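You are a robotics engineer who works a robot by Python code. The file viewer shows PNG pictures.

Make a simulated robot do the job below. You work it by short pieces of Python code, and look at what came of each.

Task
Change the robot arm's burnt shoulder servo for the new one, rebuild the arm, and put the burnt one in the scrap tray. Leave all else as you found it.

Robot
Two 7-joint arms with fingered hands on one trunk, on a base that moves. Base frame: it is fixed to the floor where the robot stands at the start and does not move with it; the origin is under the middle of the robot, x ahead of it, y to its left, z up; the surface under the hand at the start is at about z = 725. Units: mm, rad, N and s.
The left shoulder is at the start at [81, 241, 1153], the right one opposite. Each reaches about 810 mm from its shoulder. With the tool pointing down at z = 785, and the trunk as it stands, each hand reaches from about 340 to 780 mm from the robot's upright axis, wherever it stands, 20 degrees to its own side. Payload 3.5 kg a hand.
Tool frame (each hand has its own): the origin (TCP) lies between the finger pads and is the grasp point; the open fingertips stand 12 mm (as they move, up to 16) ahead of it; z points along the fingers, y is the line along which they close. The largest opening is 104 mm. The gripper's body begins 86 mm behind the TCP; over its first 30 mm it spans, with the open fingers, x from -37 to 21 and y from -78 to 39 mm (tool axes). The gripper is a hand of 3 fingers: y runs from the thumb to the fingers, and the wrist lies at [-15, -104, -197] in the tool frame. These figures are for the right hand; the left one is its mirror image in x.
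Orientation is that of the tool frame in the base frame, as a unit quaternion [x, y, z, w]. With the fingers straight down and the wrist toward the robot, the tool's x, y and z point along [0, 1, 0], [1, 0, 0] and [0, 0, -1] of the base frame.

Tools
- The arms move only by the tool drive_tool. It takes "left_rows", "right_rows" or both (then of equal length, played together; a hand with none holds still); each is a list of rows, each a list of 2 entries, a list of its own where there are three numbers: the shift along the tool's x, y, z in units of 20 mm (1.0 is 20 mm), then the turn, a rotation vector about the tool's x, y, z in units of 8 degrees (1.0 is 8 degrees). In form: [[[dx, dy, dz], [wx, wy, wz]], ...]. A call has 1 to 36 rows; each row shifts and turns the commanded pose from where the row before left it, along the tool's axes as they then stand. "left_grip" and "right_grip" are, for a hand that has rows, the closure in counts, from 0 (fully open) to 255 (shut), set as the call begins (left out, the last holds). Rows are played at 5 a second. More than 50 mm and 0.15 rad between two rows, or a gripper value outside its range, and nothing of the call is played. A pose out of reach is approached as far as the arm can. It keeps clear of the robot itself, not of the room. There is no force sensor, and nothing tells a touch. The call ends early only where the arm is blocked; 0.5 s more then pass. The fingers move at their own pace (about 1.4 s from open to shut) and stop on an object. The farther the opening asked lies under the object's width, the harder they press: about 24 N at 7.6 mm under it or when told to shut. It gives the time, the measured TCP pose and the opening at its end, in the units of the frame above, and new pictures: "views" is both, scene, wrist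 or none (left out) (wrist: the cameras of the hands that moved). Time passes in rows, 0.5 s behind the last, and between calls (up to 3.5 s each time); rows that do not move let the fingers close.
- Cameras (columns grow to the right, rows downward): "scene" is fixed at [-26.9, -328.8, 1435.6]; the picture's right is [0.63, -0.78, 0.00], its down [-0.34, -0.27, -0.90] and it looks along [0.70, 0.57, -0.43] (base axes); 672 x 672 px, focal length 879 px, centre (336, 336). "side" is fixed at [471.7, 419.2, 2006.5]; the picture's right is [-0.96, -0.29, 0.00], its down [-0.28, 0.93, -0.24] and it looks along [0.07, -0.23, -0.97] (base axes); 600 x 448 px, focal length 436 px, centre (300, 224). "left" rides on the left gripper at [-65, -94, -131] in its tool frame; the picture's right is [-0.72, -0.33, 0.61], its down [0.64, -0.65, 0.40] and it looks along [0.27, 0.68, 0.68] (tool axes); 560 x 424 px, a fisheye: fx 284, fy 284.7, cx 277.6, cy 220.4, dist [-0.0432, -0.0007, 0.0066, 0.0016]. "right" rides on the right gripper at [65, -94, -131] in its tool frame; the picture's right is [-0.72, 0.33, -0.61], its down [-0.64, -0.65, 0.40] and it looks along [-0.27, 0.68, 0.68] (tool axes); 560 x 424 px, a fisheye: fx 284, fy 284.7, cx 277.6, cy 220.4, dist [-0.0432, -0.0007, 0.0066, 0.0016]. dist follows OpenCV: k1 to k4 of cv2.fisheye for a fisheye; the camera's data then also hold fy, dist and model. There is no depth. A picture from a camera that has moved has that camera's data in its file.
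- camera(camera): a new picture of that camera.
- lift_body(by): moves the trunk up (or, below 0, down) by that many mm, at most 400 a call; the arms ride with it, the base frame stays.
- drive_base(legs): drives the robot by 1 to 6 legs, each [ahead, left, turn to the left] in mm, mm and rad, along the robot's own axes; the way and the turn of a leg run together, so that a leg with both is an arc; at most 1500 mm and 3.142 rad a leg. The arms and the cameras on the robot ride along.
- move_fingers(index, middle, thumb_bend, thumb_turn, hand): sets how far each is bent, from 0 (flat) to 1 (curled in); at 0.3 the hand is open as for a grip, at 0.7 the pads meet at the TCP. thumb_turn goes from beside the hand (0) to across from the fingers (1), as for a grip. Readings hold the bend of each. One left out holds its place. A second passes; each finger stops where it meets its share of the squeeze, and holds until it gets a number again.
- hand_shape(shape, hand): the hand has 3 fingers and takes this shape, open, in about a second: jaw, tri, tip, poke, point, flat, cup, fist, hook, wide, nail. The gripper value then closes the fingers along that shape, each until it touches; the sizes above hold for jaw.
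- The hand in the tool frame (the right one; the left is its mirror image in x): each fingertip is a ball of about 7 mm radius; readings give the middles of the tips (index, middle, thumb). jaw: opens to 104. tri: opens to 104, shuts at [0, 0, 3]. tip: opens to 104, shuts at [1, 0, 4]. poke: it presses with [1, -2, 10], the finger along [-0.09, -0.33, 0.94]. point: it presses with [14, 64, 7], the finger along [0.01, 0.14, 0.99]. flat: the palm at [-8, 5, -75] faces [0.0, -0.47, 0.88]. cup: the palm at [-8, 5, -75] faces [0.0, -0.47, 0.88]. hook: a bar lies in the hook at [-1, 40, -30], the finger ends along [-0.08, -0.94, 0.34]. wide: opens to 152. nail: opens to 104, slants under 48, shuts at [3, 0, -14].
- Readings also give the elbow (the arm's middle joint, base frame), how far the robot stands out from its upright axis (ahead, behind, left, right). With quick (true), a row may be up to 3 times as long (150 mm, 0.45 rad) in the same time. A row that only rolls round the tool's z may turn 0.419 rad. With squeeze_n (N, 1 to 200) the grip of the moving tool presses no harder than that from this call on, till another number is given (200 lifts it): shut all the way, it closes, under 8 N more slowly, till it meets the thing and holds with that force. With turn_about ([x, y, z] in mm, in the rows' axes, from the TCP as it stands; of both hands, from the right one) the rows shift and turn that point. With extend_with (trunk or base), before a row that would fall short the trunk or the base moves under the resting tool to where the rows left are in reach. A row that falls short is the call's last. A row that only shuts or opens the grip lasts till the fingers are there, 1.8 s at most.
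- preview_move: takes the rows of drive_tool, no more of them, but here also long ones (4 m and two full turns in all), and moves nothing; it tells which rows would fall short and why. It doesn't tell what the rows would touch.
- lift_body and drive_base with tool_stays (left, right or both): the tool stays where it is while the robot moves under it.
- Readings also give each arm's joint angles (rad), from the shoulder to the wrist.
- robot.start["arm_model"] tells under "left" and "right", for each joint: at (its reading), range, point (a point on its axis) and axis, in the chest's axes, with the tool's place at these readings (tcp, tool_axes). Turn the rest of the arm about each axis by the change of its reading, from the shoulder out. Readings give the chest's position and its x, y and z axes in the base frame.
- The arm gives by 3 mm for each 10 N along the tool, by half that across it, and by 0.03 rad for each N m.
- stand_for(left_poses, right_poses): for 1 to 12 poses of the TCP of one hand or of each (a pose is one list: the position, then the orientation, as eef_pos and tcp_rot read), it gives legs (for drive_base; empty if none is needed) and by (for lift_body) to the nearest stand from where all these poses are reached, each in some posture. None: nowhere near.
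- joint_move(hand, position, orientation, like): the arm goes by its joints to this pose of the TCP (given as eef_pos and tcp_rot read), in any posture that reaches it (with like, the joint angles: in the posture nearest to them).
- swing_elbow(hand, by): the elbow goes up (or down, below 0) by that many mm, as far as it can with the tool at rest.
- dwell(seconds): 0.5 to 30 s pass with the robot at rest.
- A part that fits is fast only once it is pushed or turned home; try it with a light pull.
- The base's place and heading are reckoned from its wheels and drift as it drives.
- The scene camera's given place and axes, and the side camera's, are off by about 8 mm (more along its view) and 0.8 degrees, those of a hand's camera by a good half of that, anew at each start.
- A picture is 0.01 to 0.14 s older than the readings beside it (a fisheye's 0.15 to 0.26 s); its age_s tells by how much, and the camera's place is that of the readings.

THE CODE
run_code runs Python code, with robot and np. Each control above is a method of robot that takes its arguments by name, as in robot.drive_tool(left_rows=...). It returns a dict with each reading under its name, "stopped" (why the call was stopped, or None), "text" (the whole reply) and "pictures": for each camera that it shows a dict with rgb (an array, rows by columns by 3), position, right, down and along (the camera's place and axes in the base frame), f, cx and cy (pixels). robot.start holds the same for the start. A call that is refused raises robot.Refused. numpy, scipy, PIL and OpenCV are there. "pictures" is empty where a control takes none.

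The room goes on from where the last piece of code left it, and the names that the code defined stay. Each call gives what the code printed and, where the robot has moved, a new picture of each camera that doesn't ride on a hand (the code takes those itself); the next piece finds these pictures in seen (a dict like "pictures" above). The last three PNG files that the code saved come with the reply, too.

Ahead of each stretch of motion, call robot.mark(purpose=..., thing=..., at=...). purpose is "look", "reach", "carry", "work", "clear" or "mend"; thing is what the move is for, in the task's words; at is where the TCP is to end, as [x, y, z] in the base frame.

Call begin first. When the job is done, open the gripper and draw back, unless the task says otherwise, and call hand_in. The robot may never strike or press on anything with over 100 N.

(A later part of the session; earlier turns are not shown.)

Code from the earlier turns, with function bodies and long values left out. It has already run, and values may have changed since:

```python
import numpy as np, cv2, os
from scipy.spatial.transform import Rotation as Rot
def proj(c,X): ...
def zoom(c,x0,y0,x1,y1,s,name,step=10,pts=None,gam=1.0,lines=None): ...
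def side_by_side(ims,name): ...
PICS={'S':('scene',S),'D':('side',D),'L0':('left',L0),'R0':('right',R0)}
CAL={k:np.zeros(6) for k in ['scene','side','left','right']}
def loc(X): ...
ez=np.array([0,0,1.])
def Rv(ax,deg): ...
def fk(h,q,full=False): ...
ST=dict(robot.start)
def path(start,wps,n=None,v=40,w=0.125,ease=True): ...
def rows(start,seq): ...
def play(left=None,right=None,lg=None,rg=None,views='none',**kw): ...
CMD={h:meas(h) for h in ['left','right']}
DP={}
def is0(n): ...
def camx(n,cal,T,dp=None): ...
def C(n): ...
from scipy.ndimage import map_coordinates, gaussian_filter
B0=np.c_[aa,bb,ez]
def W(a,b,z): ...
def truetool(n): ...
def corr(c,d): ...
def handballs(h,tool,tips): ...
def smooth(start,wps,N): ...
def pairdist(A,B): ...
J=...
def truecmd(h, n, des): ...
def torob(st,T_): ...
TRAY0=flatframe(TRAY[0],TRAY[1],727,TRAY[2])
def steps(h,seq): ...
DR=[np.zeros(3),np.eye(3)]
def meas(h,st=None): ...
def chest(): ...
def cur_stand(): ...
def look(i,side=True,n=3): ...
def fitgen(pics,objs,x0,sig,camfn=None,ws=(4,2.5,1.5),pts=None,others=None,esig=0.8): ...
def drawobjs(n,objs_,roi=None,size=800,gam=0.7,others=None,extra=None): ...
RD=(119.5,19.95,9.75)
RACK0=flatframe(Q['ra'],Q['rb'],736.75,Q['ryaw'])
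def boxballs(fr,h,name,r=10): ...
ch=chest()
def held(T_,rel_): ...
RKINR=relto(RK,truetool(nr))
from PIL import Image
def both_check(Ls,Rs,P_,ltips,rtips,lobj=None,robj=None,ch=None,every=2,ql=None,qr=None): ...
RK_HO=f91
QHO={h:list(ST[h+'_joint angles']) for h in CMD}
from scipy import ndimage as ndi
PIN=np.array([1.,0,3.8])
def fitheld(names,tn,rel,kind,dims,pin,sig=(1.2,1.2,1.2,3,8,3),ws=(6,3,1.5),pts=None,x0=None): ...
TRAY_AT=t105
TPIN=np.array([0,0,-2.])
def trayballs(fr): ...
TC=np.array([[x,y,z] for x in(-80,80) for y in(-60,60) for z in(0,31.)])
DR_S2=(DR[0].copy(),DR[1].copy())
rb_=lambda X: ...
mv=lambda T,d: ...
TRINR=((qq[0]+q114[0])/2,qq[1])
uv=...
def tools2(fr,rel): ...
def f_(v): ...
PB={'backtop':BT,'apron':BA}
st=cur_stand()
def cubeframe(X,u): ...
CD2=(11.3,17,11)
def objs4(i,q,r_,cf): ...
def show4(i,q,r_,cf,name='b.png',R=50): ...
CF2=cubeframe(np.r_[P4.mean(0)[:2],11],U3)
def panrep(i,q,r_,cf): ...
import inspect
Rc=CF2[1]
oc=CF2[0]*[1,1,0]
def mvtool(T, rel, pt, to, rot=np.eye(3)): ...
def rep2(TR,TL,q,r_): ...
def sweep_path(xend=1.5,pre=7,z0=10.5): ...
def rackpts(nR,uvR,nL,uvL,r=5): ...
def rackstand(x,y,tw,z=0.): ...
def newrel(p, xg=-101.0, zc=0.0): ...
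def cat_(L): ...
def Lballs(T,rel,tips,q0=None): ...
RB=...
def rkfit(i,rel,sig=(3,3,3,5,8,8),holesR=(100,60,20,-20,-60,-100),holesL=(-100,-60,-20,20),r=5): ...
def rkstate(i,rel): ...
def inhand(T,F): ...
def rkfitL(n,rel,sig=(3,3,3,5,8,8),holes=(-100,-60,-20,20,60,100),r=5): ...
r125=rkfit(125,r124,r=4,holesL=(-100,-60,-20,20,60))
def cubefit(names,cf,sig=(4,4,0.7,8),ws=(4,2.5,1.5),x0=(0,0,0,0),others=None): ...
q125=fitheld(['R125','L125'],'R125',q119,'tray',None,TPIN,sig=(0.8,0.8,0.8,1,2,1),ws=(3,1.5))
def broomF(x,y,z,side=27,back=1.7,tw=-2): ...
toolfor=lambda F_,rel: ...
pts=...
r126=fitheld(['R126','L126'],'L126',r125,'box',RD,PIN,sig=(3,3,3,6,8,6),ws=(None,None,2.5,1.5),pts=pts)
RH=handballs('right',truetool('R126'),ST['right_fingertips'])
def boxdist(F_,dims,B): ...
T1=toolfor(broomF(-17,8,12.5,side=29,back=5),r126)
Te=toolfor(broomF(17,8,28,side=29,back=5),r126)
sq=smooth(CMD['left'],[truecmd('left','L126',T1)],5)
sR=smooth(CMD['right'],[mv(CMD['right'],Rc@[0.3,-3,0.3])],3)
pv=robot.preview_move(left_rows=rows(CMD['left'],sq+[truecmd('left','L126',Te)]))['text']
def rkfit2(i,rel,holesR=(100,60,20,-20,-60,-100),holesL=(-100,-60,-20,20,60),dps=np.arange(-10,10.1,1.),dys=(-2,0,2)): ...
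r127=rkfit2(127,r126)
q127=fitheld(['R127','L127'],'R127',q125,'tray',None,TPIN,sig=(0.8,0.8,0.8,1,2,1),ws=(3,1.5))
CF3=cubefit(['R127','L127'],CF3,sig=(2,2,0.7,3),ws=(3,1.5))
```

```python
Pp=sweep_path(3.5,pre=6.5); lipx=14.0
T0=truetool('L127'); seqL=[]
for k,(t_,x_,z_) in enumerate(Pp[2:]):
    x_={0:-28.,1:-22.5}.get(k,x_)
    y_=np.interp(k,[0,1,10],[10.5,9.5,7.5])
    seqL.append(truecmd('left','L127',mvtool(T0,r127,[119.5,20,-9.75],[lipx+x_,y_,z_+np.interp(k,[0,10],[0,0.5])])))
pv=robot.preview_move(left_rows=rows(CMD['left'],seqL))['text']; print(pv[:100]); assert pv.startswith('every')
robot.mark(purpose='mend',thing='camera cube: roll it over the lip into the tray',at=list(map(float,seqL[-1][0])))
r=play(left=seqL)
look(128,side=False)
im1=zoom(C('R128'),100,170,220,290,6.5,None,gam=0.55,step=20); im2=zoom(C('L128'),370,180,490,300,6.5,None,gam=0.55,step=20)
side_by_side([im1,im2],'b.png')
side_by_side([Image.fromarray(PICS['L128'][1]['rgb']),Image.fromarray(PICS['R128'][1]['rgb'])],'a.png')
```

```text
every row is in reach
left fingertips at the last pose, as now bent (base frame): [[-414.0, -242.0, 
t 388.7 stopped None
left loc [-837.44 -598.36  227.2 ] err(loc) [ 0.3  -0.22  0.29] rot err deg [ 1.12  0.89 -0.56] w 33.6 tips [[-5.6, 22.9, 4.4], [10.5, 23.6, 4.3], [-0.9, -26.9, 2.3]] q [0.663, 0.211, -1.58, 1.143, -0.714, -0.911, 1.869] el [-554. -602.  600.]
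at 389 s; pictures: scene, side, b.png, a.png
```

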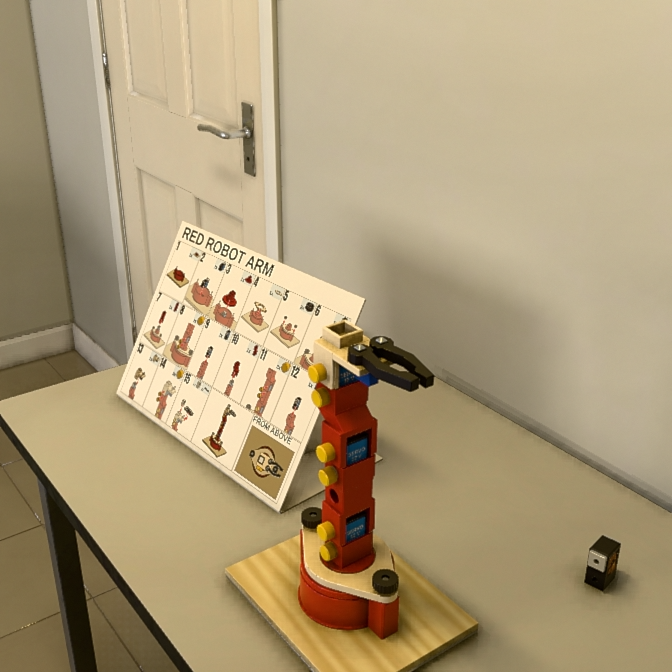

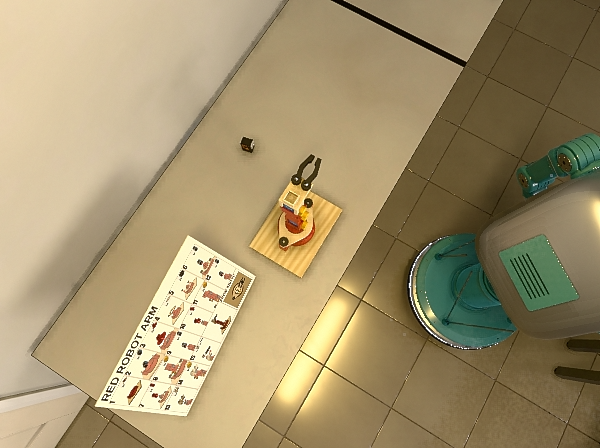

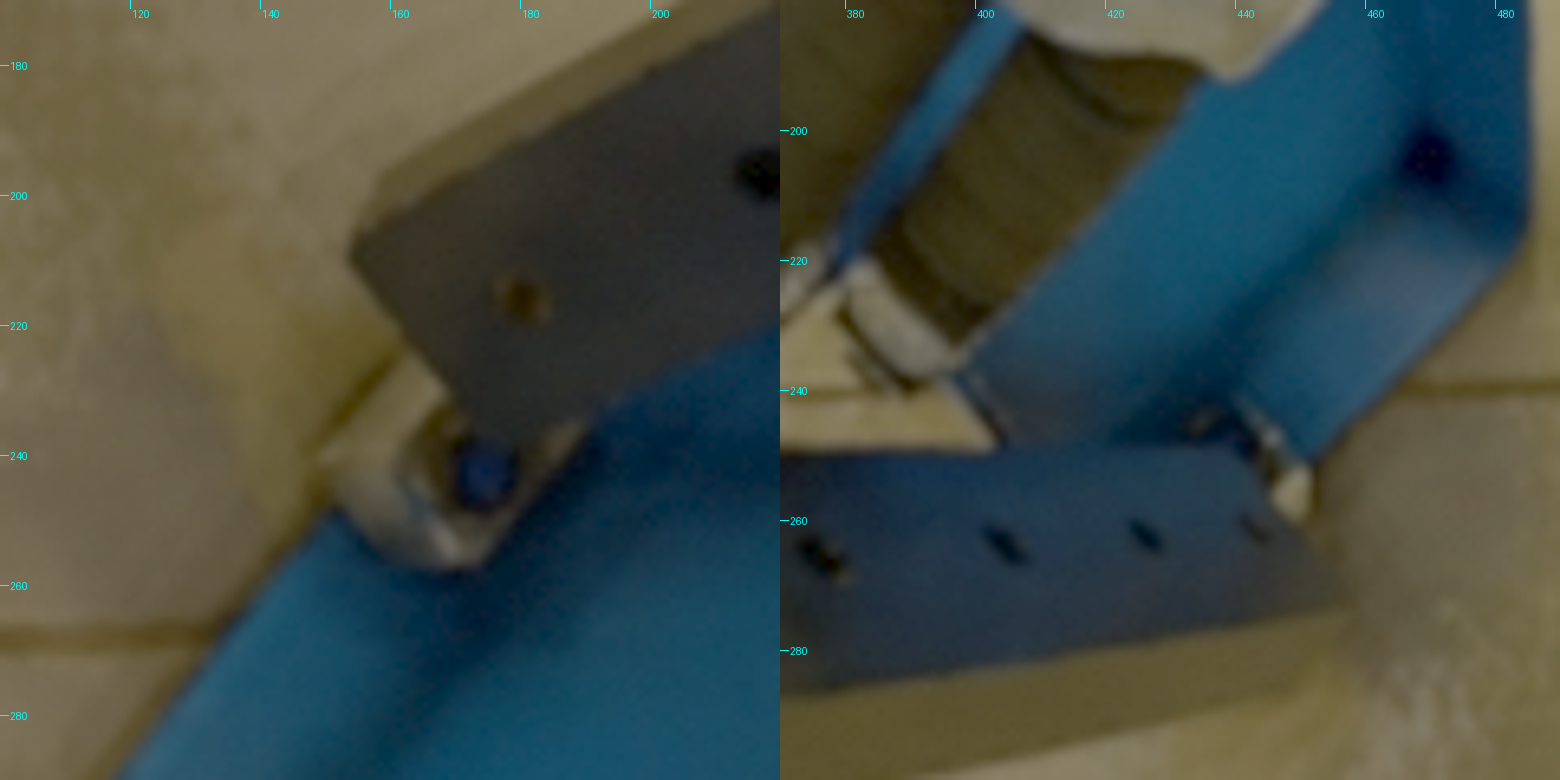

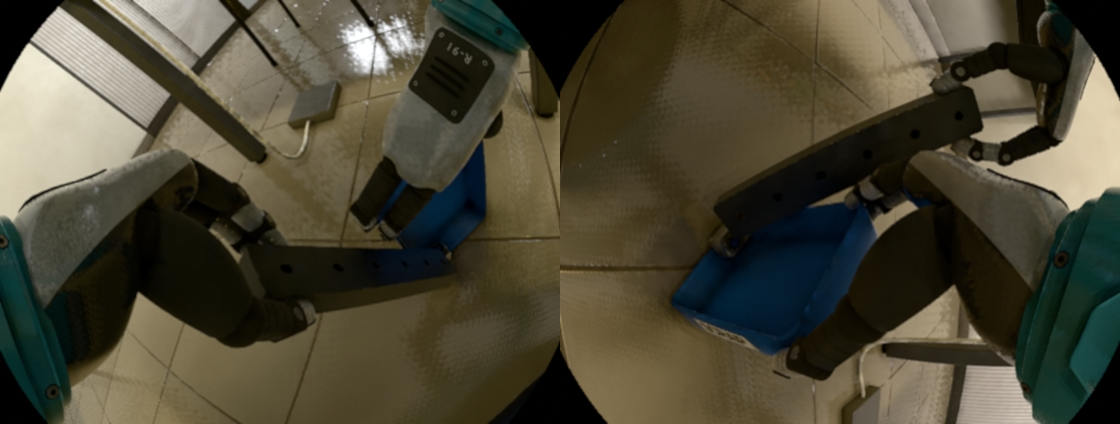

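```python
r128=rkfit2(128,r127); f128=rkstate(128,r128)
q128=fitheld(['R128','L128'],'R128',q127,'tray',None,TPIN,sig=(0.8,0.8,0.8,1,2,1),ws=(3,1.5))
panrep(128,q128,r128,CF2)
def cf6(x): return oc+Rc@x[:3],Rc@Rot.from_rotvec(np.radians(x[3:])).as_matrix()@Rv([0,1,0],90)
pts=[('R128',0,[-15.8,-8.5,0],np.array([174.7,242.7]),0.6),('R128',0,[-11.3,-17,11],np.array([173,258.]),1.2),('R128',0,[11.3,-17,-11],np.array([148,242.]),1.2),('R128',0,[-11.3,-17,-11],np.array([160.5,241.5]),1.5),('L128',0,[11.3,-17,-11],np.array([452,258.]),2)]
x=fitgen(['R128','L128'],lambda x:[('box',CD2,cf6(x))],[20,0,14.5,0,0,0],(6,4,1.5,2,8,8),ws=(None,),pts=pts)
CF4=cf6(x)
ims=[]
for s in 'LR': u=proj(C(s+'128'),CF4[0])[0]; ims.append(drawobjs(s+'128',objs4(128,q128,r128,CF4),roi=(u[0]-35,u[1]-35,u[0]+35,u[1]+35),size=800,gam=0.5))
side_by_side(ims,'b.png')
```

```text
seed [5.93 1.   0.  ]
fit [-0.89 -1.35 -2.04  1.82 -0.34 -3.24] sd [0.21 0.19 0.27 0.16 0.11 0.31] n 188 med 0.21
p 25.2 yaw -0.1 twist 4.6 tips [[-91.8, 26.6, 5.1], [-98.8, 28.5, -9.3], [-95.7, -22.8, -2.2]] low 27.8
foot [-3.4 -1.1 33.2] up tilt deg (x,y) [-4.16 26.09] corner z [27.8 29.7 36.8 38.6] tw 4.0
fit [-0.67 -0.48  1.35 -1.24  0.41 -1.  ] sd [0.32 0.34 0.31 0.23 0.17 0.22] n 103 med 0.50
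lip ends [[16.2, -91.8, 0.5], [12.6, 28.2, -0.6]] heel [[43.6, 29.1, -0.4]] rack corners [[16.2, 8.9, 29.7], [17.0, -8.4, 38.6], [-23.7, 6.1, 27.8]] rack axis [ 0.07 -0.46 -0.89]
fit [20.26 -0.17 14.76 -0.91 -1.83  2.26] sd [1.4  0.91 1.39 1.72 3.32 3.9 ] n 10 med 0.26
at 389 s; pictures: b.png
```

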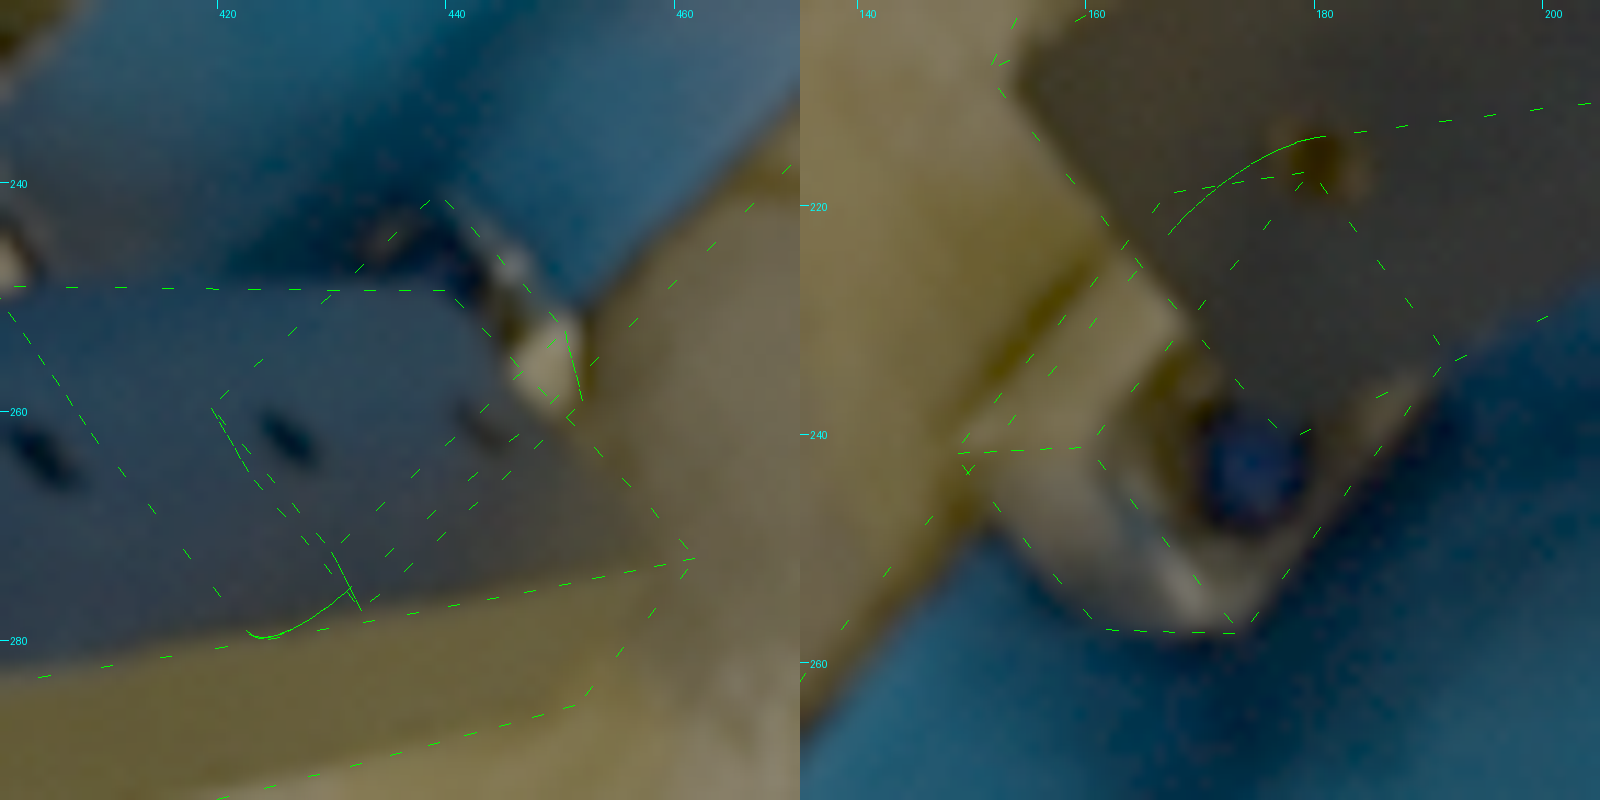

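```python
np.set_printoptions(suppress=True,precision=2,linewidth=200)
for nm in ['PARKL_R','PK_R']: T=globals()[nm]; print(nm,T[0].round(),T[1].round(2).tolist())
for nm in ['TR0','TL0','TR1','TL1','TR2','TL2','HR_CMD','HL_CMD','GRACK_CMD','GTRAY_CMD','BURNT_TOOL','TOPSEAT']:
    T=globals()[nm]
    try: print(nm,loc(T[0]).round(1),(B0.T@T[1]).round(2).tolist())
    except Exception as e: print(nm,T)
print('TRAY_AT',TRAY_AT,'TRAY0',TRAY0,'RACK0',RACK0,'QHO',QHO,'RK_HO',RK_HO,'RKINR',RKINR,'TRINR',TRINR,q127,'TPIN',TPIN)
print(B0, DR, DR_S2)
for h in('left','right'): T=torob(st,CMD[h]); print(h,T[0].round(),T[1].round(2).tolist())
print({k:v for k,v in ST.items() if k not in('pictures','text')})
```

```text
PARKL_R [408. -67. 992.] [[0.66, 0.57, 0.48], [0.46, -0.82, 0.34], [0.59, 0.0, -0.81]]
PK_R [ 460. -280.  920.] [[-0.87, 0.33, 0.36], [0.28, 0.94, -0.18], [-0.4, -0.06, -0.92]]
TR0 [-172.1 -351.8  155. ] [[-0.88, -0.27, 0.4], [-0.29, 0.96, -0.01], [-0.38, -0.12, -0.92]]
TL0 [-213.  -257.9  224.5] [[0.59, 0.22, 0.77], [0.36, -0.93, -0.01], [0.72, 0.29, -0.63]]
TR1 [-909.4 -316.8  162.6] [[0.66, 0.68, -0.33], [0.64, -0.73, -0.23], [-0.4, -0.06, -0.92]]
TL1 [-826.5 -433.9  234.3] [[-0.6, -0.64, -0.48], [-0.59, 0.76, -0.27], [0.54, 0.12, -0.84]]
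TR2 [-900.3 -327.2  155.6] [[0.66, 0.68, -0.33], [0.64, -0.73, -0.23], [-0.4, -0.06, -0.92]]
TL2 [-167.5 -246.2  236.5] [[0.59, 0.22, 0.77], [0.36, -0.93, -0.01], [0.72, 0.29, -0.63]]
HR_CMD [  82.6 -282.5  942.7] [[-0.12, 0.87, -0.48], [0.22, 0.5, 0.84], [0.97, -0.0, -0.25]]
HL_CMD [  40.6 -207.3 1039.3] [[-0.5, 0.86, -0.06], [0.86, 0.51, 0.06], [0.08, -0.02, -1.0]]
GRACK_CMD [192.4 -15.7 742.5] [[0.01, 1.0, 0.0], [0.93, -0.01, 0.38], [0.38, -0.0, -0.93]]
GTRAY_CMD [ 360.9 -272.7  746.7] [[0.03, 1.0, 0.06], [0.44, -0.06, 0.9], [0.9, 0.0, -0.44]]
BURNT_TOOL [ 262. -150.  770.] [[-0.71, 0.0, 0.71], [-0.0, 1.0, 0.0], [-0.71, -0.0, -0.71]]
TOPSEAT {'ta': np.float64(0.9734615573624801), 'tb': np.float64(0.47670621568768456), 'tz': np.float64(-0.4389398673919299), 'tra': np.float64(0.29636764720745634), 'trb': np.float64(-1.0374840410174921), 'trz': np.float64(0.11811252406069678)}
TRAY_AT (array([ 878.42, -161.3 ,  727.8 ]), array([[ 0.36,  0.93,  0.01],
       [ 0.93, -0.36, -0.  ],
       [-0.  , -0.01,  1.  ]])) TRAY0 (array([898.81, -67.55, 727.  ]), array([[ 0.37,  0.93,  0.  ],
       [ 0.93, -0.37,  0.  ],
       [ 0.  ,  0.  ,  1.  ]])) RACK0 (array([760.23,  91.41, 736.75]), array([[ 0.27,  0.96,  0.  ],
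       [ 0.96, -0.27,  0.  ],
       [ 0.  ,  0.  ,  1.  ]])) QHO {'left': [2.262, -0.119, -1.63, 1.576, 1.436, -1.597, 1.658], 'right': [0.168, 1.274, -0.311, 2.149, 2.353, -0.269, 0.154]} RK_HO (array([ 573.64, -143.34,  957.52]), array([[-0.16,  0.96,  0.24],
       [ 0.64,  0.29, -0.72],
       [ 0.75, -0.03,  0.66]])) RKINR (array([22.12, -2.31, 16.44]), array([[ 0.9 ,  0.  ,  0.43],
       [-0.01,  1.  ,  0.  ],
       [ 0.43,  0.  , -0.9 ]])) TRINR (array([ 8.42,  3.93, 72.52]), array([[ 0.41, -0.04,  0.91],
       [ 0.04,  1.  ,  0.03],
       [ 0.91, -0.02, -0.41]])) (array([ 8.21,  3.83, 72.02]), array([[ 0.42, -0.04,  0.91],
       [ 0.03,  1.  ,  0.03],
       [ 0.91, -0.02, -0.42]])) TPIN [ 0.  0. -2.]
[[ 0.97  0.25  0.  ]
 [-0.25  0.97  0.  ]
 [ 0.    0.    1.  ]] [array([ 1.25, -2.22,  0.  ]), array([[ 1.  , -0.01,  0.  ],
       [ 0.01,  1.  ,  0.  ],
       [ 0.  ,  0.  ,  1.  ]])] (array([ 1.25, -2.22,  0.  ]), array([[ 1.  , -0.01,  0.  ],
       [ 0.01,  1.  ,  0.  ],
       [ 0.  ,  0.  ,  1.  ]]))
left [384.  28. 227.] [[0.17, 0.98, 0.08], [0.99, -0.17, -0.02], [-0.01, 0.08, -1.0]]
right [ 396. -107.  151.] [[-0.9, 0.14, 0.42], [0.11, 0.99, -0.11], [-0.43, -0.06, -0.9]]
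{'stopped': None, 't': 388.7, 'left_eef_pos': [-390.8, -235.1, 227.2], 'left_tcp_rot': [0.878, -0.477, -0.034, 0.028], 'left_gripper_width': 33.6, 'left_shape': 'jaw', 'left_bend': [0.58, 0.58, 0.55, 1.0], 'left_fingertips': [[-5.6, 22.9, 4.4], [10.5, 23.6, 4.3], [-0.9, -26.9, 2.3]], 'left_joint angles': [0.663, 0.211, -1.58, 1.143, -0.714, -0.911, 1.869], 'left_elbow': [-113.9, -315.1, 599.5], 'right_eef_pos': [-492.1, -143.7, 149.9], 'right_tcp_rot': [0.928, 0.298, -0.22, 0.04], 'right_gripper_width': 117.5, 'right_shape': 'wide', 'right_bend': [0.28, 0.27, 0.15, 0.97], 'right_fingertips': [[5.3, 64.5, -1.0], [-10.1, 65.8, 0.7], [-0.1, -63.7, -1.8]], 'right_joint angles': [0.614, 0.171, -1.203, 0.576, 0.351, 0.229, -0.698], 'right_elbow': [-481.7, 82.1, 597.9], 'trunk travel left (down, up)': [-1.0, 754.0], 'robot x, y, heading': [-130.0, 48.2, -2.389], 'stands out': [443.0, 240.0, 340.0, 337.0], 'chest position': [-254.7, -69.5, 906.4], 'chest axes': [[-0.6437, -0.6019, -0.4726], [0.683, -0.7305, 0.0], [-0.3452, -0.3228, 0.8813]], 'arm_model': {'left': {'at': [2.30244, 0.97826, -1.06046, 1.58336, 1.52385, -2.0101, 0.58259], 'range': [[-1.15192, 2.96706], [-0.40143, 2.56563], [-2.56563, 2.56563], [0.03491, 2.51327], [-2.86234, 2.86234], [-2.00713, 2.00713], [-3.00197, 3.00197]], 'point': [[20.0, 173.5, 0.0], [20.0, 240.5, 0.0], [57.6, 315.6, 33.8], [151.4, 476.7, 136.9], [181.9, 456.0, 222.9], [221.1, 361.8, 382.4], [261.2, 361.8, 344.8]], 'axis': [[0.0, -1.0, 0.0], [-0.6681, 0.0, 0.7441], [-0.4156, -0.8295, -0.3731], [0.8845, -0.2729, -0.3785], [-0.2069, 0.4978, -0.8423], [-0.3763, -0.8352, -0.4011], [-0.7294, 0.0001, 0.6841]], 'slides': [False, False, False, False, False, False, False], 'tcp': [357.7, 346.6, 205.9], 'tool_axes': [[-0.0001, 1.0, -0.0002], [0.9853, 0.0001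, 0.1708], [0.1708, -0.0002, -0.9853]]}, 'right': {'at': [2.06054, 0.17872, -0.87301, 1.22732, 1.0006, -2.00992, 0.80146], 'range': [[-1.15192, 2.96706], [-0.40143, 2.56563], [-2.56563, 2.56563], [0.03491, 2.51327], [-2.86234, 2.86234], [-2.00713, 2.00713], [-3.00197, 3.00197]], 'point': [[20.0, -173.5, 0.0], [20.0, -240.5, 0.0], [98.6, -256.6, 41.9], [276.7, -272.4, 157.7], [312.7, -226.6, 231.0], [335.7, -103.5, 373.0], [375.8, -103.6, 335.3]], 'axis': [[0.0, -1.0, 0.0], [0.4704, 0.0, -0.8825], [0.8684, -0.1777, 0.4629], [-0.4612, -0.6322, 0.6226], [0.1211, 0.6502, 0.75], [0.4911, -0.6959, 0.524], [0.7293, -0.0006, -0.6842]], 'slides': [False, False, False, False, False, False, False], 'tcp': [472.2, -88.5, 196.4], 'tool_axes': [[0.0007, 1.0, -0.0001], [0.9853, -0.0006, 0.1707], [0.1707, -0.0002, -0.9853]]}}, "right joints allow a turn about the tool's z of": [0.349, -0.698], "left joints allow a turn about the tool's z of": [2.793, -1.047], 'taken': '', 'cut short': 'leg 1'}
at 389 s; pictures: none, as the robot has not moved
```

```python
TL0_=truetool('L128'); ax=-f128[1][:,0]
wL=[mv(TL0_,ax*7+ez*3),mv(TL0_,ax*22+ez*10+Rc@[-5,0,0]),toolfor(broomF(-15,95,75,side=17,back=2),r127),toolfor(broomF(-10,185,130,side=10,back=0),r127)]
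sL=[truecmd('left','L128',T) for T in path(TL0_,wL,n=15)]
p0,R0=CMD['right']; D=lambda a:Rc@Rv([0,1,0],a)@Rc.T
wR=[(p0+ez*8+Rc@[4,0,0],D(4)@R0),(p0+ez*60+Rc@[10,-25,0],D(30)@R0)]
sR=[CMD['right']]*4+smooth(CMD['right'],wR,11)
lb=lambda T:boxballs(held(T,r127),RD,'rack'); tb=lambda T:trayballs(held(T,q127))
both_check(sL,sR,PB,ST['left_fingertips'],ST['right_fingertips'],lb,tb,every=1)
print([round((held(T,q127)[0]+TC@held(T,q127)[1].T)[:,2].min(),1) for T in sR])
pv=robot.preview_move(left_rows=rows(CMD['left'],sL),right_rows=rows(CMD['right'],sR))['text']; print(pv[:200],steps('left',sL),steps('right',sR))
```

```text
0 L [-837. -599.  230.] [ 0.6  0.2 -1.5  1.2 -0.7 -0.9  1.8] e0 (285, 'leg0', 'rack') | R [-959. -537.  151.] [ 0.6  0.2 -1.2  0.6  0.3  0.2 -0.7] e0 (91, 'backtop', 'upper') | pair (-3, 'rack', 'tray')
1 L [-834. -600.  240.] [ 0.6  0.2 -1.4  1.2 -0.7 -0.9  1.7] e0 (288, 'leg0', 'rack') | R [-959. -537.  151.] [ 0.6  0.2 -1.2  0.6  0.3  0.2 -0.7] e0 (91, 'backtop', 'upper') | pair (-3, 'rack', 'tray')
2 L [-828. -600.  254.] [ 0.5  0.3 -1.4  1.3 -0.7 -0.9  1.7] e0 (293, 'leg0', 'rack') | R [-959. -537.  151.] [ 0.6  0.2 -1.2  0.6  0.3  0.2 -0.7] e0 (91, 'backtop', 'upper') | pair (0, 'rack', 'tray')
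3 L [-820. -601.  263.] [ 0.5  0.3 -1.3  1.4 -0.7 -1.   1.6] e0 (306, 'leg0', 'rack') | R [-959. -537.  151.] [ 0.6  0.2 -1.2  0.6  0.3  0.2 -0.7] e0 (92, 'backtop', 'upper') | pair (8, 'rack', 'tray')
4 L [-811. -603.  270.] [ 0.5  0.3 -1.3  1.5 -0.7 -1.   1.5] e0 (324, 'leg0', 'rack') | R [-959. -537.  152.] [ 0.6  0.2 -1.2  0.6  0.3  0.2 -0.7] e0 (89, 'backtop', 'upper') | pair (22, 'rack', 'tray')
5 L [-800. -607.  276.] [ 0.4  0.3 -1.3  1.5 -0.7 -1.   1.4] e0 (343, 'leg0', 'rack') | R [-961. -539.  156.] [ 0.6  0.2 -1.2  0.7  0.3  0.2 -0.6] e0 (81, 'backtop', 'upper') | pair (39, 'rack', 'tray')
6 L [-791. -611.  282.] [ 0.4  0.3 -1.2  1.5 -0.7 -1.1  1.3] e0 (362, 'leg0', 'rack') | R [-963. -540.  162.] [ 0.7  0.3 -1.3  0.8  0.3  0.1 -0.5] e0 (68, 'backtop', 'upper') | pair (57, 'rack', 'tray')
7 L [-783. -616.  290.] [ 0.4  0.4 -1.2  1.6 -0.7 -1.1  1.3] e0 (379, 'leg0', 'rack') | R [-965. -540.  169.] [ 0.7  0.3 -1.5  0.8  0.4  0.1 -0.4] e0 (52, 'backtop', 'upper') | pair (73, 'rack', 'tray')
8 L [-776. -622.  299.] [ 0.4  0.4 -1.2  1.6 -0.7 -1.1  1.2] e0 (387, 'leg0', 'cam') | R [-969. -540.  177.] [ 0.8  0.4 -1.7  0.9  0.5  0.  -0.2] e0 (32, 'backtop', 'upper') | pair (86, 'rack', 'tray')
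9 L [-769. -629.  308.] [ 0.3  0.4 -1.1  1.7 -0.7 -1.1  1.1] e0 (393, 'leg0', 'cam') | R [-972. -539.  185.] [ 1.   0.4 -1.9  0.9  0.5  0.1 -0.1] e0 (11, 'backtop', 'upper') | pair (100, 'rack', 'tray')
10 L [-762. -637.  317.] [ 0.3  0.4 -1.1  1.7 -0.7 -1.1  1.1] e0 (400, 'leg0', 'cam') | R [-975. -537.  193.] [ 1.1  0.4 -2.   1.   0.6  0.1  0.1] e0 (-5, 'backtop', 'upper') | pair (117, 'rack', 'tray')
11 L [-756. -646.  327.] [ 0.3  0.4 -1.1  1.8 -0.7 -1.2  1. ] e0 (400, 'backtop', 'fore') | R [-979. -534.  200.] [ 1.2  0.4 -2.2  1.   0.6  0.1  0.2] e0 (-16, 'backtop', 'upper') | pair (134, 'rack', 'tray')
12 L [-750. -655.  338.] [ 0.3  0.4 -1.   1.8 -0.7 -1.2  1. ] e0 (398, 'backtop', 'fore') | R [-982. -531.  206.] [ 1.2  0.3 -2.3  1.   0.6  0.2  0.3] e0 (-24, 'backtop', 'upper') | pair (152, 'rack', 'tray')
13 L [-747. -663.  346.] [ 0.3  0.5 -1.   1.9 -0.6 -1.2  0.9] e0 (395, 'backtop', 'fore') | R [-983. -529.  209.] [ 1.2  0.3 -2.3  1.   0.5  0.2  0.4] e0 (-27, 'backtop', 'upper') | pair (166, 'rack', 'tray')
14 L [-745. -666.  348.] [ 0.3  0.5 -1.   1.9 -0.6 -1.2  0.9] e0 (394, 'backtop', 'fore') | R [-984. -527.  211.] [ 1.2  0.3 -2.3  1.   0.4  0.2  0.5] e0 (-28, 'backtop', 'upper') | pair (171, 'rack', 'tray')
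[np.float64(0.7), np.float64(0.7), np.float64(0.7), np.float64(0.7), np.float64(2.2), np.float64(5.3), np.float64(10.6), np.float64(17.1), np.float64(25.2), np.float64(34.6), np.float64(44.1), np.float64(53.1), np.float64(61.4), np.float64(66.5), np.float64(68.7)]
every row is in reach
left fingertips at the last pose, as now bent (base frame): [[-341.0, -335.0, 340.0], [-333.0, -348.0, 344.0], [-296.0, -313.0, 342.0]]
right fingertips at the last pose, as now  (np.float64(15.3), np.float64(0.044)) (np.float64(9.2), np.float64(0.073))
at 389 s; pictures: scene, side
```

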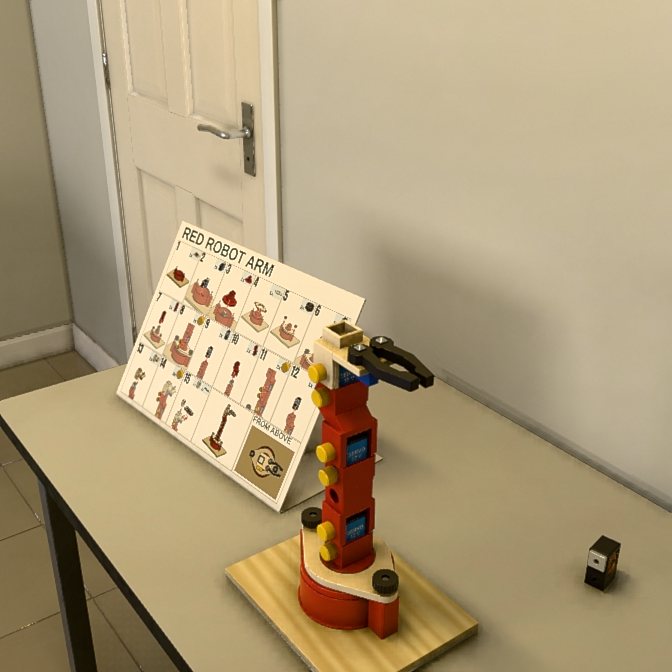

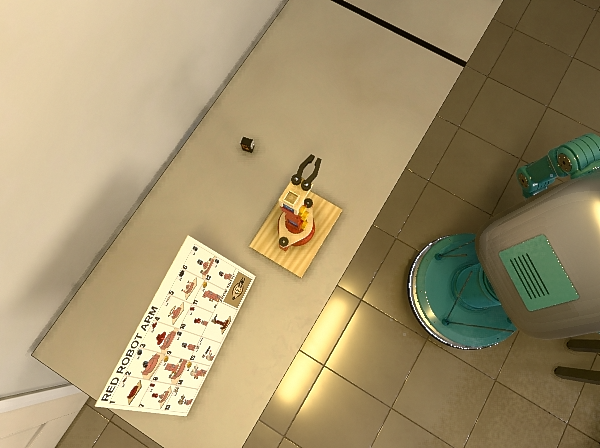

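```python
wR=[(p0+ez*8+Rc@[-5,0,0],D(3)@R0),(p0+ez*32+Rc@[-24,0,0],D(13)@R0)]
sR=[CMD['right']]*5+smooth(CMD['right'],wR,9)
wL=[mv(TL0_,ax*7+ez*3),mv(TL0_,ax*22+ez*10+Rc@[-5,0,0]),toolfor(broomF(-15,90,70,side=18,back=2),r127),toolfor(broomF(-10,165,110,side=12,back=0),r127)]
sL=[truecmd('left','L128',T) for T in path(TL0_,wL,n=14)]
both_check(sL,sR,PB,ST['left_fingertips'],ST['right_fingertips'],lb,tb,every=2)
print([round((held(T,q127)[0]+TC@held(T,q127)[1].T)[:,2].min(),1) for T in sR], rb_(held(sR[-1],q127)[0]+held(sR[-1],q127)[1]@[80,60,31]))
pv=robot.preview_move(left_rows=rows(CMD['left'],sL),right_rows=rows(CMD['right'],sR))['text']; print(pv[:100],steps('left',sL),steps('right',sR))
```

```text
1 L [-834. -600.  240.] [ 0.6  0.2 -1.4  1.2 -0.7 -0.9  1.7] e0 (288, 'leg0', 'rack') | R [-959. -537.  151.] [ 0.6  0.2 -1.2  0.6  0.3  0.2 -0.7] e0 (91, 'backtop', 'upper') | pair (-3, 'rack', 'tray')
3 L [-821. -600.  261.] [ 0.5  0.3 -1.3  1.4 -0.7 -1.   1.6] e0 (304, 'leg0', 'rack') | R [-959. -537.  151.] [ 0.6  0.2 -1.2  0.6  0.3  0.2 -0.7] e0 (92, 'backtop', 'upper') | pair (7, 'rack', 'tray')
5 L [-801. -606.  272.] [ 0.4  0.3 -1.3  1.5 -0.7 -1.   1.4] e0 (339, 'leg0', 'rack') | R [-958. -536.  152.] [ 0.6  0.2 -1.2  0.6  0.3  0.2 -0.7] e0 (90, 'backtop', 'upper') | pair (36, 'rack', 'tray')
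7 L [-784. -616.  284.] [ 0.4  0.4 -1.2  1.6 -0.7 -1.1  1.3] e0 (374, 'leg0', 'rack') | R [-955. -532.  160.] [ 0.6  0.3 -1.2  0.8  0.3  0.1 -0.6] e0 (79, 'backtop', 'upper') | pair (64, 'rack', 'tray')
9 L [-771. -629.  299.] [ 0.3  0.4 -1.1  1.7 -0.7 -1.1  1.2] e0 (393, 'leg0', 'cam') | R [-950. -527.  170.] [ 0.6  0.3 -1.3  0.9  0.3  0.  -0.5] e0 (63, 'backtop', 'upper') | pair (85, 'rack', 'tray')
11 L [-759. -647.  317.] [ 0.3  0.4 -1.1  1.8 -0.7 -1.1  1.1] e0 (402, 'backtop', 'fore') | R [-945. -521.  179.] [ 0.7  0.4 -1.4  1.   0.4 -0.  -0.4] e0 (50, 'backtop', 'upper') | pair (111, 'rack', 'index')
13 L [-755. -658.  327.] [ 0.3  0.4 -1.   1.8 -0.6 -1.1  1. ] e0 (398, 'backtop', 'fore') | R [-943. -519.  183.] [ 0.7  0.4 -1.5  1.   0.5 -0.1 -0.4] e0 (43, 'backtop', 'upper') | pair (123, 'rack', 'index')
[np.float64(0.7), np.float64(0.7), np.float64(0.7), np.float64(0.7), np.float64(0.7), np.float64(1.9), np.float64(4.9), np.float64(8.9), np.float64(13.5), np.float64(18.7), np.float64(23.4), np.float64(27.5), np.float64(30.3), np.float64(31.4)] [343.71 -37.86  37.82]
every row is in reach
left fingertips at the last pose, as now bent (base frame): [[-348.0, -324.0,  (np.float64(14.4), np.float64(0.042)) (np.float64(6.8), np.float64(0.039))
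at 389 s; pictures: scene, side
```

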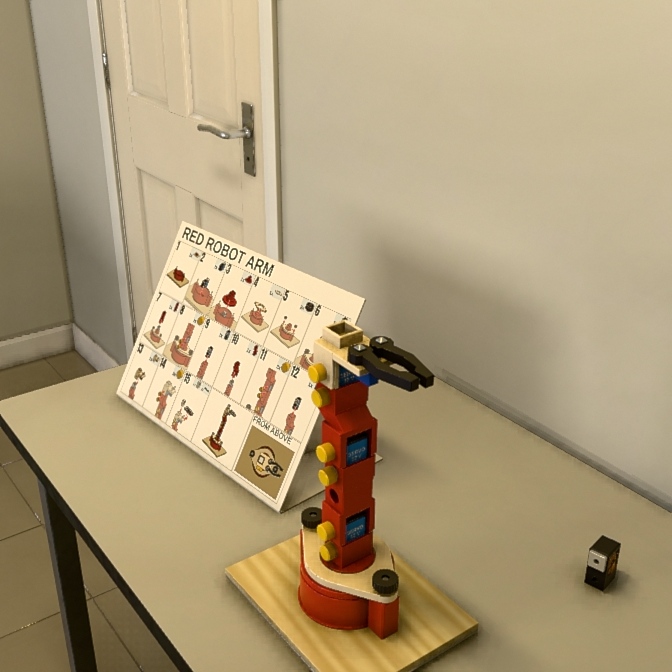

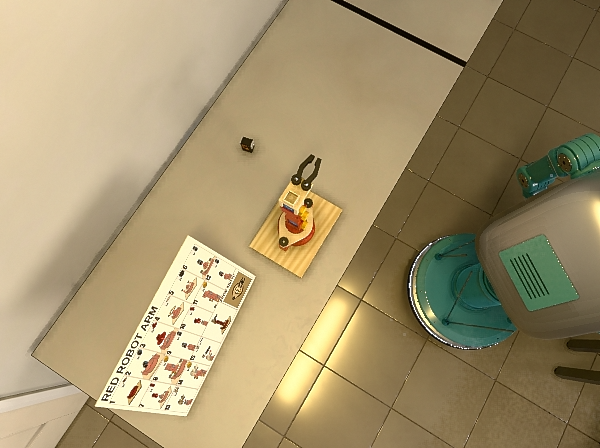

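```python
wR=[(p0+ez*8+Rc@[-5,2,0],D(3)@R0),(p0+ez*32+Rc@[-20,25,0],D(13)@R0)]
sR=[CMD['right']]*5+smooth(CMD['right'],wR,9)
both_check(sL,sR,PB,ST['left_fingertips'],ST['right_fingertips'],lb,tb,every=3)
pv=robot.preview_move(left_rows=rows(CMD['left'],sL),right_rows=rows(CMD['right'],sR))['text']; assert pv.startswith('every'),pv
robot.mark(purpose='mend',thing='camera cube: lift it in the tray',at=list(map(float,sR[-1][0])))
r=play(left=sL,right=sR)
look(129,side=True)
im1=zoom(C('R129'),100,190,220,310,6.5,None,gam=0.55,step=20); im1.save('b.png')
side_by_side([Image.fromarray(PICS['L129'][1]['rgb']),Image.fromarray(PICS['R129'][1]['rgb'])],'a.png')
```

```text
2 L [-828. -600.  252.] [ 0.5  0.3 -1.4  1.3 -0.7 -0.9  1.7] e0 (293, 'leg0', 'rack') | R [-959. -537.  151.] [ 0.6  0.2 -1.2  0.6  0.3  0.2 -0.7] e0 (91, 'backtop', 'upper') | pair (0, 'rack', 'tray')
5 L [-801. -606.  272.] [ 0.4  0.3 -1.3  1.5 -0.7 -1.   1.4] e0 (339, 'leg0', 'rack') | R [-958. -536.  152.] [ 0.6  0.2 -1.2  0.6  0.3  0.2 -0.7] e0 (90, 'backtop', 'upper') | pair (36, 'rack', 'tray')
8 L [-777. -622.  291.] [ 0.4  0.4 -1.2  1.6 -0.7 -1.1  1.2] e0 (387, 'leg0', 'cam') | R [-949. -534.  165.] [ 0.6  0.3 -1.3  0.8  0.3  0.1 -0.6] e0 (74, 'backtop', 'upper') | pair (69, 'rack', 'tray')
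11 L [-759. -647.  317.] [ 0.3  0.4 -1.1  1.8 -0.7 -1.1  1.1] e0 (402, 'backtop', 'fore') | R [-932. -536.  179.] [ 0.7  0.3 -1.4  1.   0.4 -0.1 -0.4] e0 (57, 'backtop', 'upper') | pair (92, 'rack', 'tray')
13 L [-755. -658.  327.] [ 0.3  0.4 -1.   1.8 -0.6 -1.1  1. ] e0 (398, 'backtop', 'fore') | R [-927. -538.  183.] [ 0.7  0.3 -1.4  1.   0.5 -0.1 -0.4] e0 (53, 'backtop', 'upper') | pair (99, 'rack', 'index')
t 392.0 stopped None
left loc [-753.94 -660.36  324.  ] err(loc) [ 0.86 -2.45 -3.38] rot err deg [ 1.06  0.6  -0.54] w 32.8 tips [[-7.2, 22.1, 4.5], [10.5, 23.6, 4.3], [-0.7, -26.9, 2.5]] q [0.731, 0.559, -1.56, 1.799, -0.449, -1.323, 1.379] el [-477. -671.  633.]
right loc [-927.96 -540.32  183.2 ] err(loc) [-1.04 -1.89  0.25] rot err deg [0.08 0.21 0.1 ] w 117.5 tips [[5.3, 64.5, -1.0], [-10.1, 65.8, 0.7], [-0.1, -63.7, -1.8]] q [0.731, 0.332, -1.454, 0.969, 0.517, -0.082, -0.48] el [-1063.  -309.   612.]
at 392 s; pictures: scene, side, b.png, a.png
```

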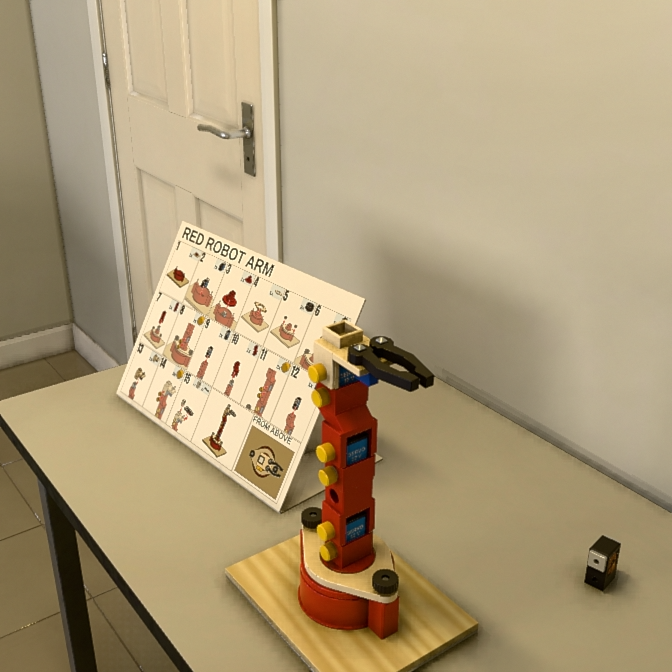

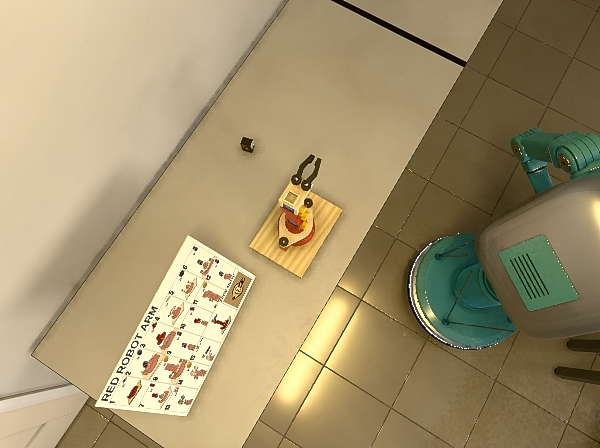

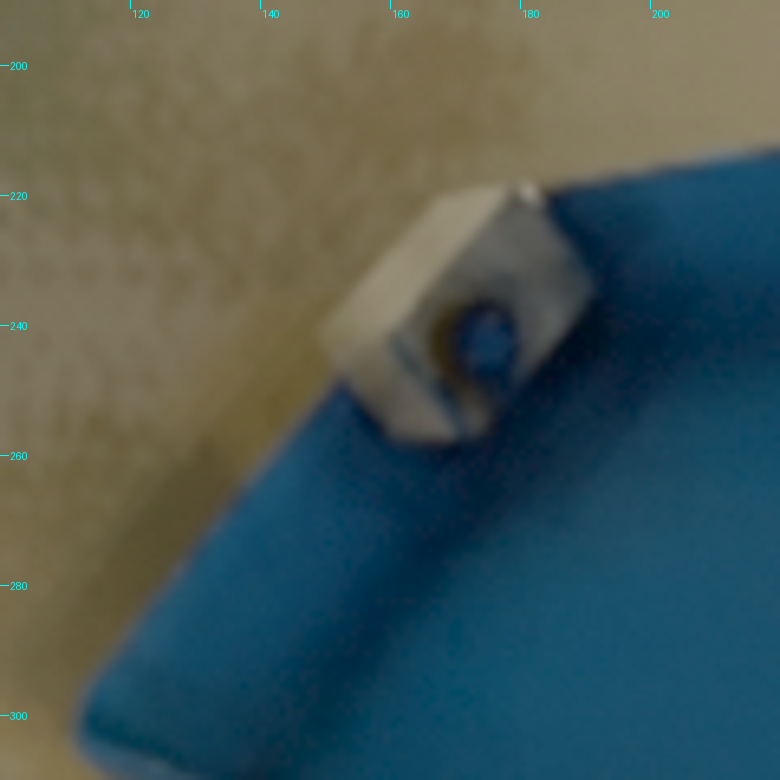

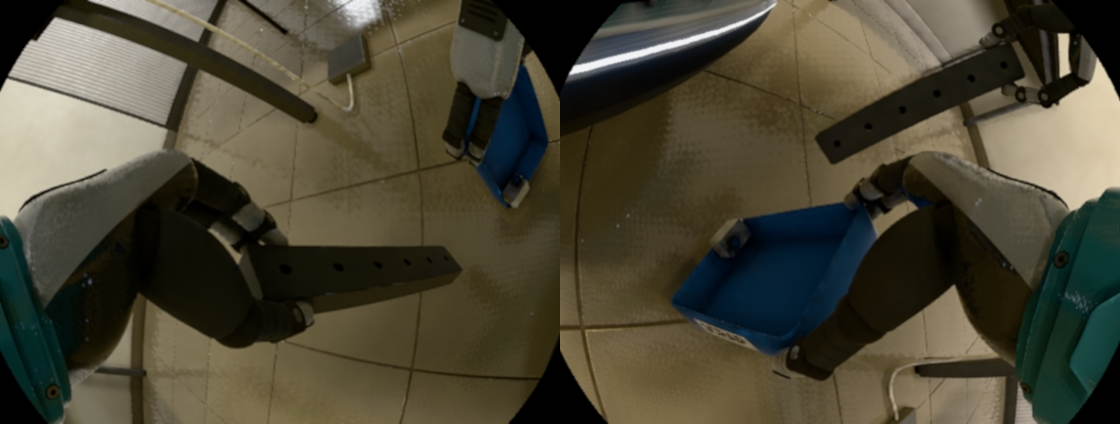

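```python
cam=C('D129'); s=cur_stand(); t_=np.linspace(0,2*np.pi,73); L=[]
for rr,z in((240,120),(240,200),(200,265)):
    uv=proj(cam,np.c_[s[0][0]+rr*np.cos(t_),s[0][1]+rr*np.sin(t_),np.full(73,z)]); L+=[[uv[i],uv[i+1]] for i in range(0,72,2)]
ch=chest(); J=[ch[0]+ch[1]@x for x in fk('left',np.array(ST['left_joint angles']),True)[2]]; uv=proj(cam,np.array(J+[meas('left')[0]])); L+=[[uv[i],uv[i+1]] for i in range(len(uv)-1)]
uv=proj(cam,np.array([W(-188,b,727) for b in(-800,400)])); L+=[[uv[0],uv[1]]]
zoom(cam,380,20,600,380,3,None,gam=0.8,step=20,lines=L).save('a.png')
print([k for k in PICS if k.startswith('D')][-8:])
```

```text
Traceback (most recent call last):
  File "code336", line 2, in <module>
    cam=C('D129'); s=cur_stand(); t_=np.linspace(0,2*np.pi,73); L=[]
  File "code18", line 16, in C
    def C(n): return camx(n,CAL,T0,DP.get(n))
                     ~~~~^^^^^^^^^^^^^^^^^^^^
  File "code18", line 13, in camx
    Rz=rod([0,0,1],T[2]); pv=np.array([215.,360,0]); o['position']=Rz@(o['position']-pv)+pv+[T[0],T[1],0]
                   ~^^^
IndexError: tuple index out of range
at 392 s; pictures: none, as the robot has not moved
```

```python
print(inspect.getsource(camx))
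print(CAL)
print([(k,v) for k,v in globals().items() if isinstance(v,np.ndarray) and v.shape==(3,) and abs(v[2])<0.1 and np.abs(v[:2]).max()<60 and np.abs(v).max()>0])
import linecache
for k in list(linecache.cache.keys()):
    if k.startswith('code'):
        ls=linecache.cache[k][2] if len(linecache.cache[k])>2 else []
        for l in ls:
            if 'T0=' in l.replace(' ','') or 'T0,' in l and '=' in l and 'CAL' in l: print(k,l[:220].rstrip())
```

```text
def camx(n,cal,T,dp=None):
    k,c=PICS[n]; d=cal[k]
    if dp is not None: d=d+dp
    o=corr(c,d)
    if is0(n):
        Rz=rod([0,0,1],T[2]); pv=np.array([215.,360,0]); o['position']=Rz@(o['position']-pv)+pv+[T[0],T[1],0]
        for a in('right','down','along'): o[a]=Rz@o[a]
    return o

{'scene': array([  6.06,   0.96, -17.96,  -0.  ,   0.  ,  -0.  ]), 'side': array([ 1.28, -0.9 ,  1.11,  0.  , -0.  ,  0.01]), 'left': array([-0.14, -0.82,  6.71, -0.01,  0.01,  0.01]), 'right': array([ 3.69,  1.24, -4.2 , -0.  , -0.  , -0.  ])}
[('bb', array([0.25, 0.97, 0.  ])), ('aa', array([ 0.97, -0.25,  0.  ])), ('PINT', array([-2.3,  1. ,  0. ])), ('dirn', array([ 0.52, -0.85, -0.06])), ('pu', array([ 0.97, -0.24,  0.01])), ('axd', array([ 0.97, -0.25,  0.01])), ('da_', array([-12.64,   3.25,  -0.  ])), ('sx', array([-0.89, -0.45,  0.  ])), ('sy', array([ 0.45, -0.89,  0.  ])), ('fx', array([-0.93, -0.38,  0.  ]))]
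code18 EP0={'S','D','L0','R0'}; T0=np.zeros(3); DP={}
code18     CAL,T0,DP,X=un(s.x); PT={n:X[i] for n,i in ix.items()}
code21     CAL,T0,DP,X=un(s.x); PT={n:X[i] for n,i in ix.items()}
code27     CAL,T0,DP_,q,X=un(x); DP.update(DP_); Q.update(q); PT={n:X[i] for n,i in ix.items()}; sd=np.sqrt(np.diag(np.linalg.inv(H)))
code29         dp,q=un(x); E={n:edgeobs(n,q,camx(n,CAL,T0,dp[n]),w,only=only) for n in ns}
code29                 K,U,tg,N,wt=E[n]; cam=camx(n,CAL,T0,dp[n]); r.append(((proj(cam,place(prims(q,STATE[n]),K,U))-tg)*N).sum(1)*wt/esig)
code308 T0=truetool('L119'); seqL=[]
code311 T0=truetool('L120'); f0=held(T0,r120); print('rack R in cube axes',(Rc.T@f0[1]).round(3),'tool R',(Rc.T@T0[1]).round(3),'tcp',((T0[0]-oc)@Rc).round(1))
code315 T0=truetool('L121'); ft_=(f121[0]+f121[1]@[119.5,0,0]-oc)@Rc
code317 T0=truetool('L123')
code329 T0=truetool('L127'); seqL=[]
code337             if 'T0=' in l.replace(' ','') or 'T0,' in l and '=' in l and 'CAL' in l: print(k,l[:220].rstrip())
at 392 s; pictures: none, as the robot has not moved
```

```python
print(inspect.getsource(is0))
cands=[]
def scan(nm,v,depth=0):
    if isinstance(v,dict):
        if 'position' in v and 'along' in v and 'rgb' in v:
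            if v['rgb'].shape[0] in(672,448): cands.append((nm,v))
        elif depth<2:
            for k,x in list(v.items())[:400]: scan(nm+'[%r]'%(k,),x,depth+1)
    elif isinstance(v,(list,tuple)) and depth<2:
        for i,x in enumerate(v[:50]): scan(nm+'[%d]'%i,x,depth+1)
for k,v in list(globals().items()):
    if k not in('PICS','cands','seen','robot') and not k.startswith('__'): scan(k,v)
for nm,v in cands: print(nm,v['rgb'].shape,np.round(v['position'],3),np.round(v['right'],4))
for n in('S','D'): o=corr(PICS[n][1],CAL[PICS[n][0]]); print(n,o['position'].round(3),o['right'].round(4),DP.get(n))
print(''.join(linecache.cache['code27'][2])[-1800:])
```

```text
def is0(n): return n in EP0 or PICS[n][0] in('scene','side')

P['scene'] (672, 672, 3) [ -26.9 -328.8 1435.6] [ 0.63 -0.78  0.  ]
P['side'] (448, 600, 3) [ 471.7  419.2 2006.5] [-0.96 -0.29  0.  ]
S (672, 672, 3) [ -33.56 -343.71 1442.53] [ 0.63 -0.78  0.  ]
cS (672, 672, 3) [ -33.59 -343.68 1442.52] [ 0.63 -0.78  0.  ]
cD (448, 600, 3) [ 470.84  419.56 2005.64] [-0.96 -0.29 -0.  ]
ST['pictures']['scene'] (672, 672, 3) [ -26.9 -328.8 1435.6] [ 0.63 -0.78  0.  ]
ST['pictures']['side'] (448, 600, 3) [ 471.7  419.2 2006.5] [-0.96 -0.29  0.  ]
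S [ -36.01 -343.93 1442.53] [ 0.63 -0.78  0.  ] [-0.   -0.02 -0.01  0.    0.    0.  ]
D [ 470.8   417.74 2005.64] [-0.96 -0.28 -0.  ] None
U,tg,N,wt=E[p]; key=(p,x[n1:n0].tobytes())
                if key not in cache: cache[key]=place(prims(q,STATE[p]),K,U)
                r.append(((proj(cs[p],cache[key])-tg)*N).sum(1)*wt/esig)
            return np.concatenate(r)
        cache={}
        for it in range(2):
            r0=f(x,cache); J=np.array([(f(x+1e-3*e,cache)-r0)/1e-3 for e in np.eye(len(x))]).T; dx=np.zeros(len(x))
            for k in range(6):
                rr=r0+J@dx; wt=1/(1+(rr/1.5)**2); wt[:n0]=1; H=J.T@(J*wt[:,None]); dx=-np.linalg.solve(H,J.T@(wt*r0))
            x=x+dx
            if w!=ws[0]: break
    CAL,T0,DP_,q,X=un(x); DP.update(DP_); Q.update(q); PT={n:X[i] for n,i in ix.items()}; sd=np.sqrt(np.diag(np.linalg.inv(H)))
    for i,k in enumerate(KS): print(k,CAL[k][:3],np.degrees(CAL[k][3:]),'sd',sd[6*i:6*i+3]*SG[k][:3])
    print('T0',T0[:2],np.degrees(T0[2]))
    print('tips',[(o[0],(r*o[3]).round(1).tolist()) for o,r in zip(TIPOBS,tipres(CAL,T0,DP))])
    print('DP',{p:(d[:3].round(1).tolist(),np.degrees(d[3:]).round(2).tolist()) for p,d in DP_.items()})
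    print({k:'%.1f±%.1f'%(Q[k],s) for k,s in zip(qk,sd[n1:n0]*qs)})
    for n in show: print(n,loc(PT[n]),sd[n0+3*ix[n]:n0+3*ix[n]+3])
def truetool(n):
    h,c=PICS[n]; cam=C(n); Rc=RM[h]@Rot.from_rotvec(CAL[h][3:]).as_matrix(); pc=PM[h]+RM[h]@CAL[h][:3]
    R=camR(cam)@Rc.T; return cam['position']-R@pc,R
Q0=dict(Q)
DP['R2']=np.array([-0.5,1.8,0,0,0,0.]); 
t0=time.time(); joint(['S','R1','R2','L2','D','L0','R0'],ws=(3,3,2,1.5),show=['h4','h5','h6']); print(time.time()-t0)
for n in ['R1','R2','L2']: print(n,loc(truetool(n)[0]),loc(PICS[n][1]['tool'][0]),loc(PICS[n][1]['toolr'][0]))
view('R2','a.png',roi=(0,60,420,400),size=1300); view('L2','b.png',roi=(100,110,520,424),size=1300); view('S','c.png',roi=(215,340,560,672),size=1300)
at 392 s; pictures: none, as the robot has not moved
```

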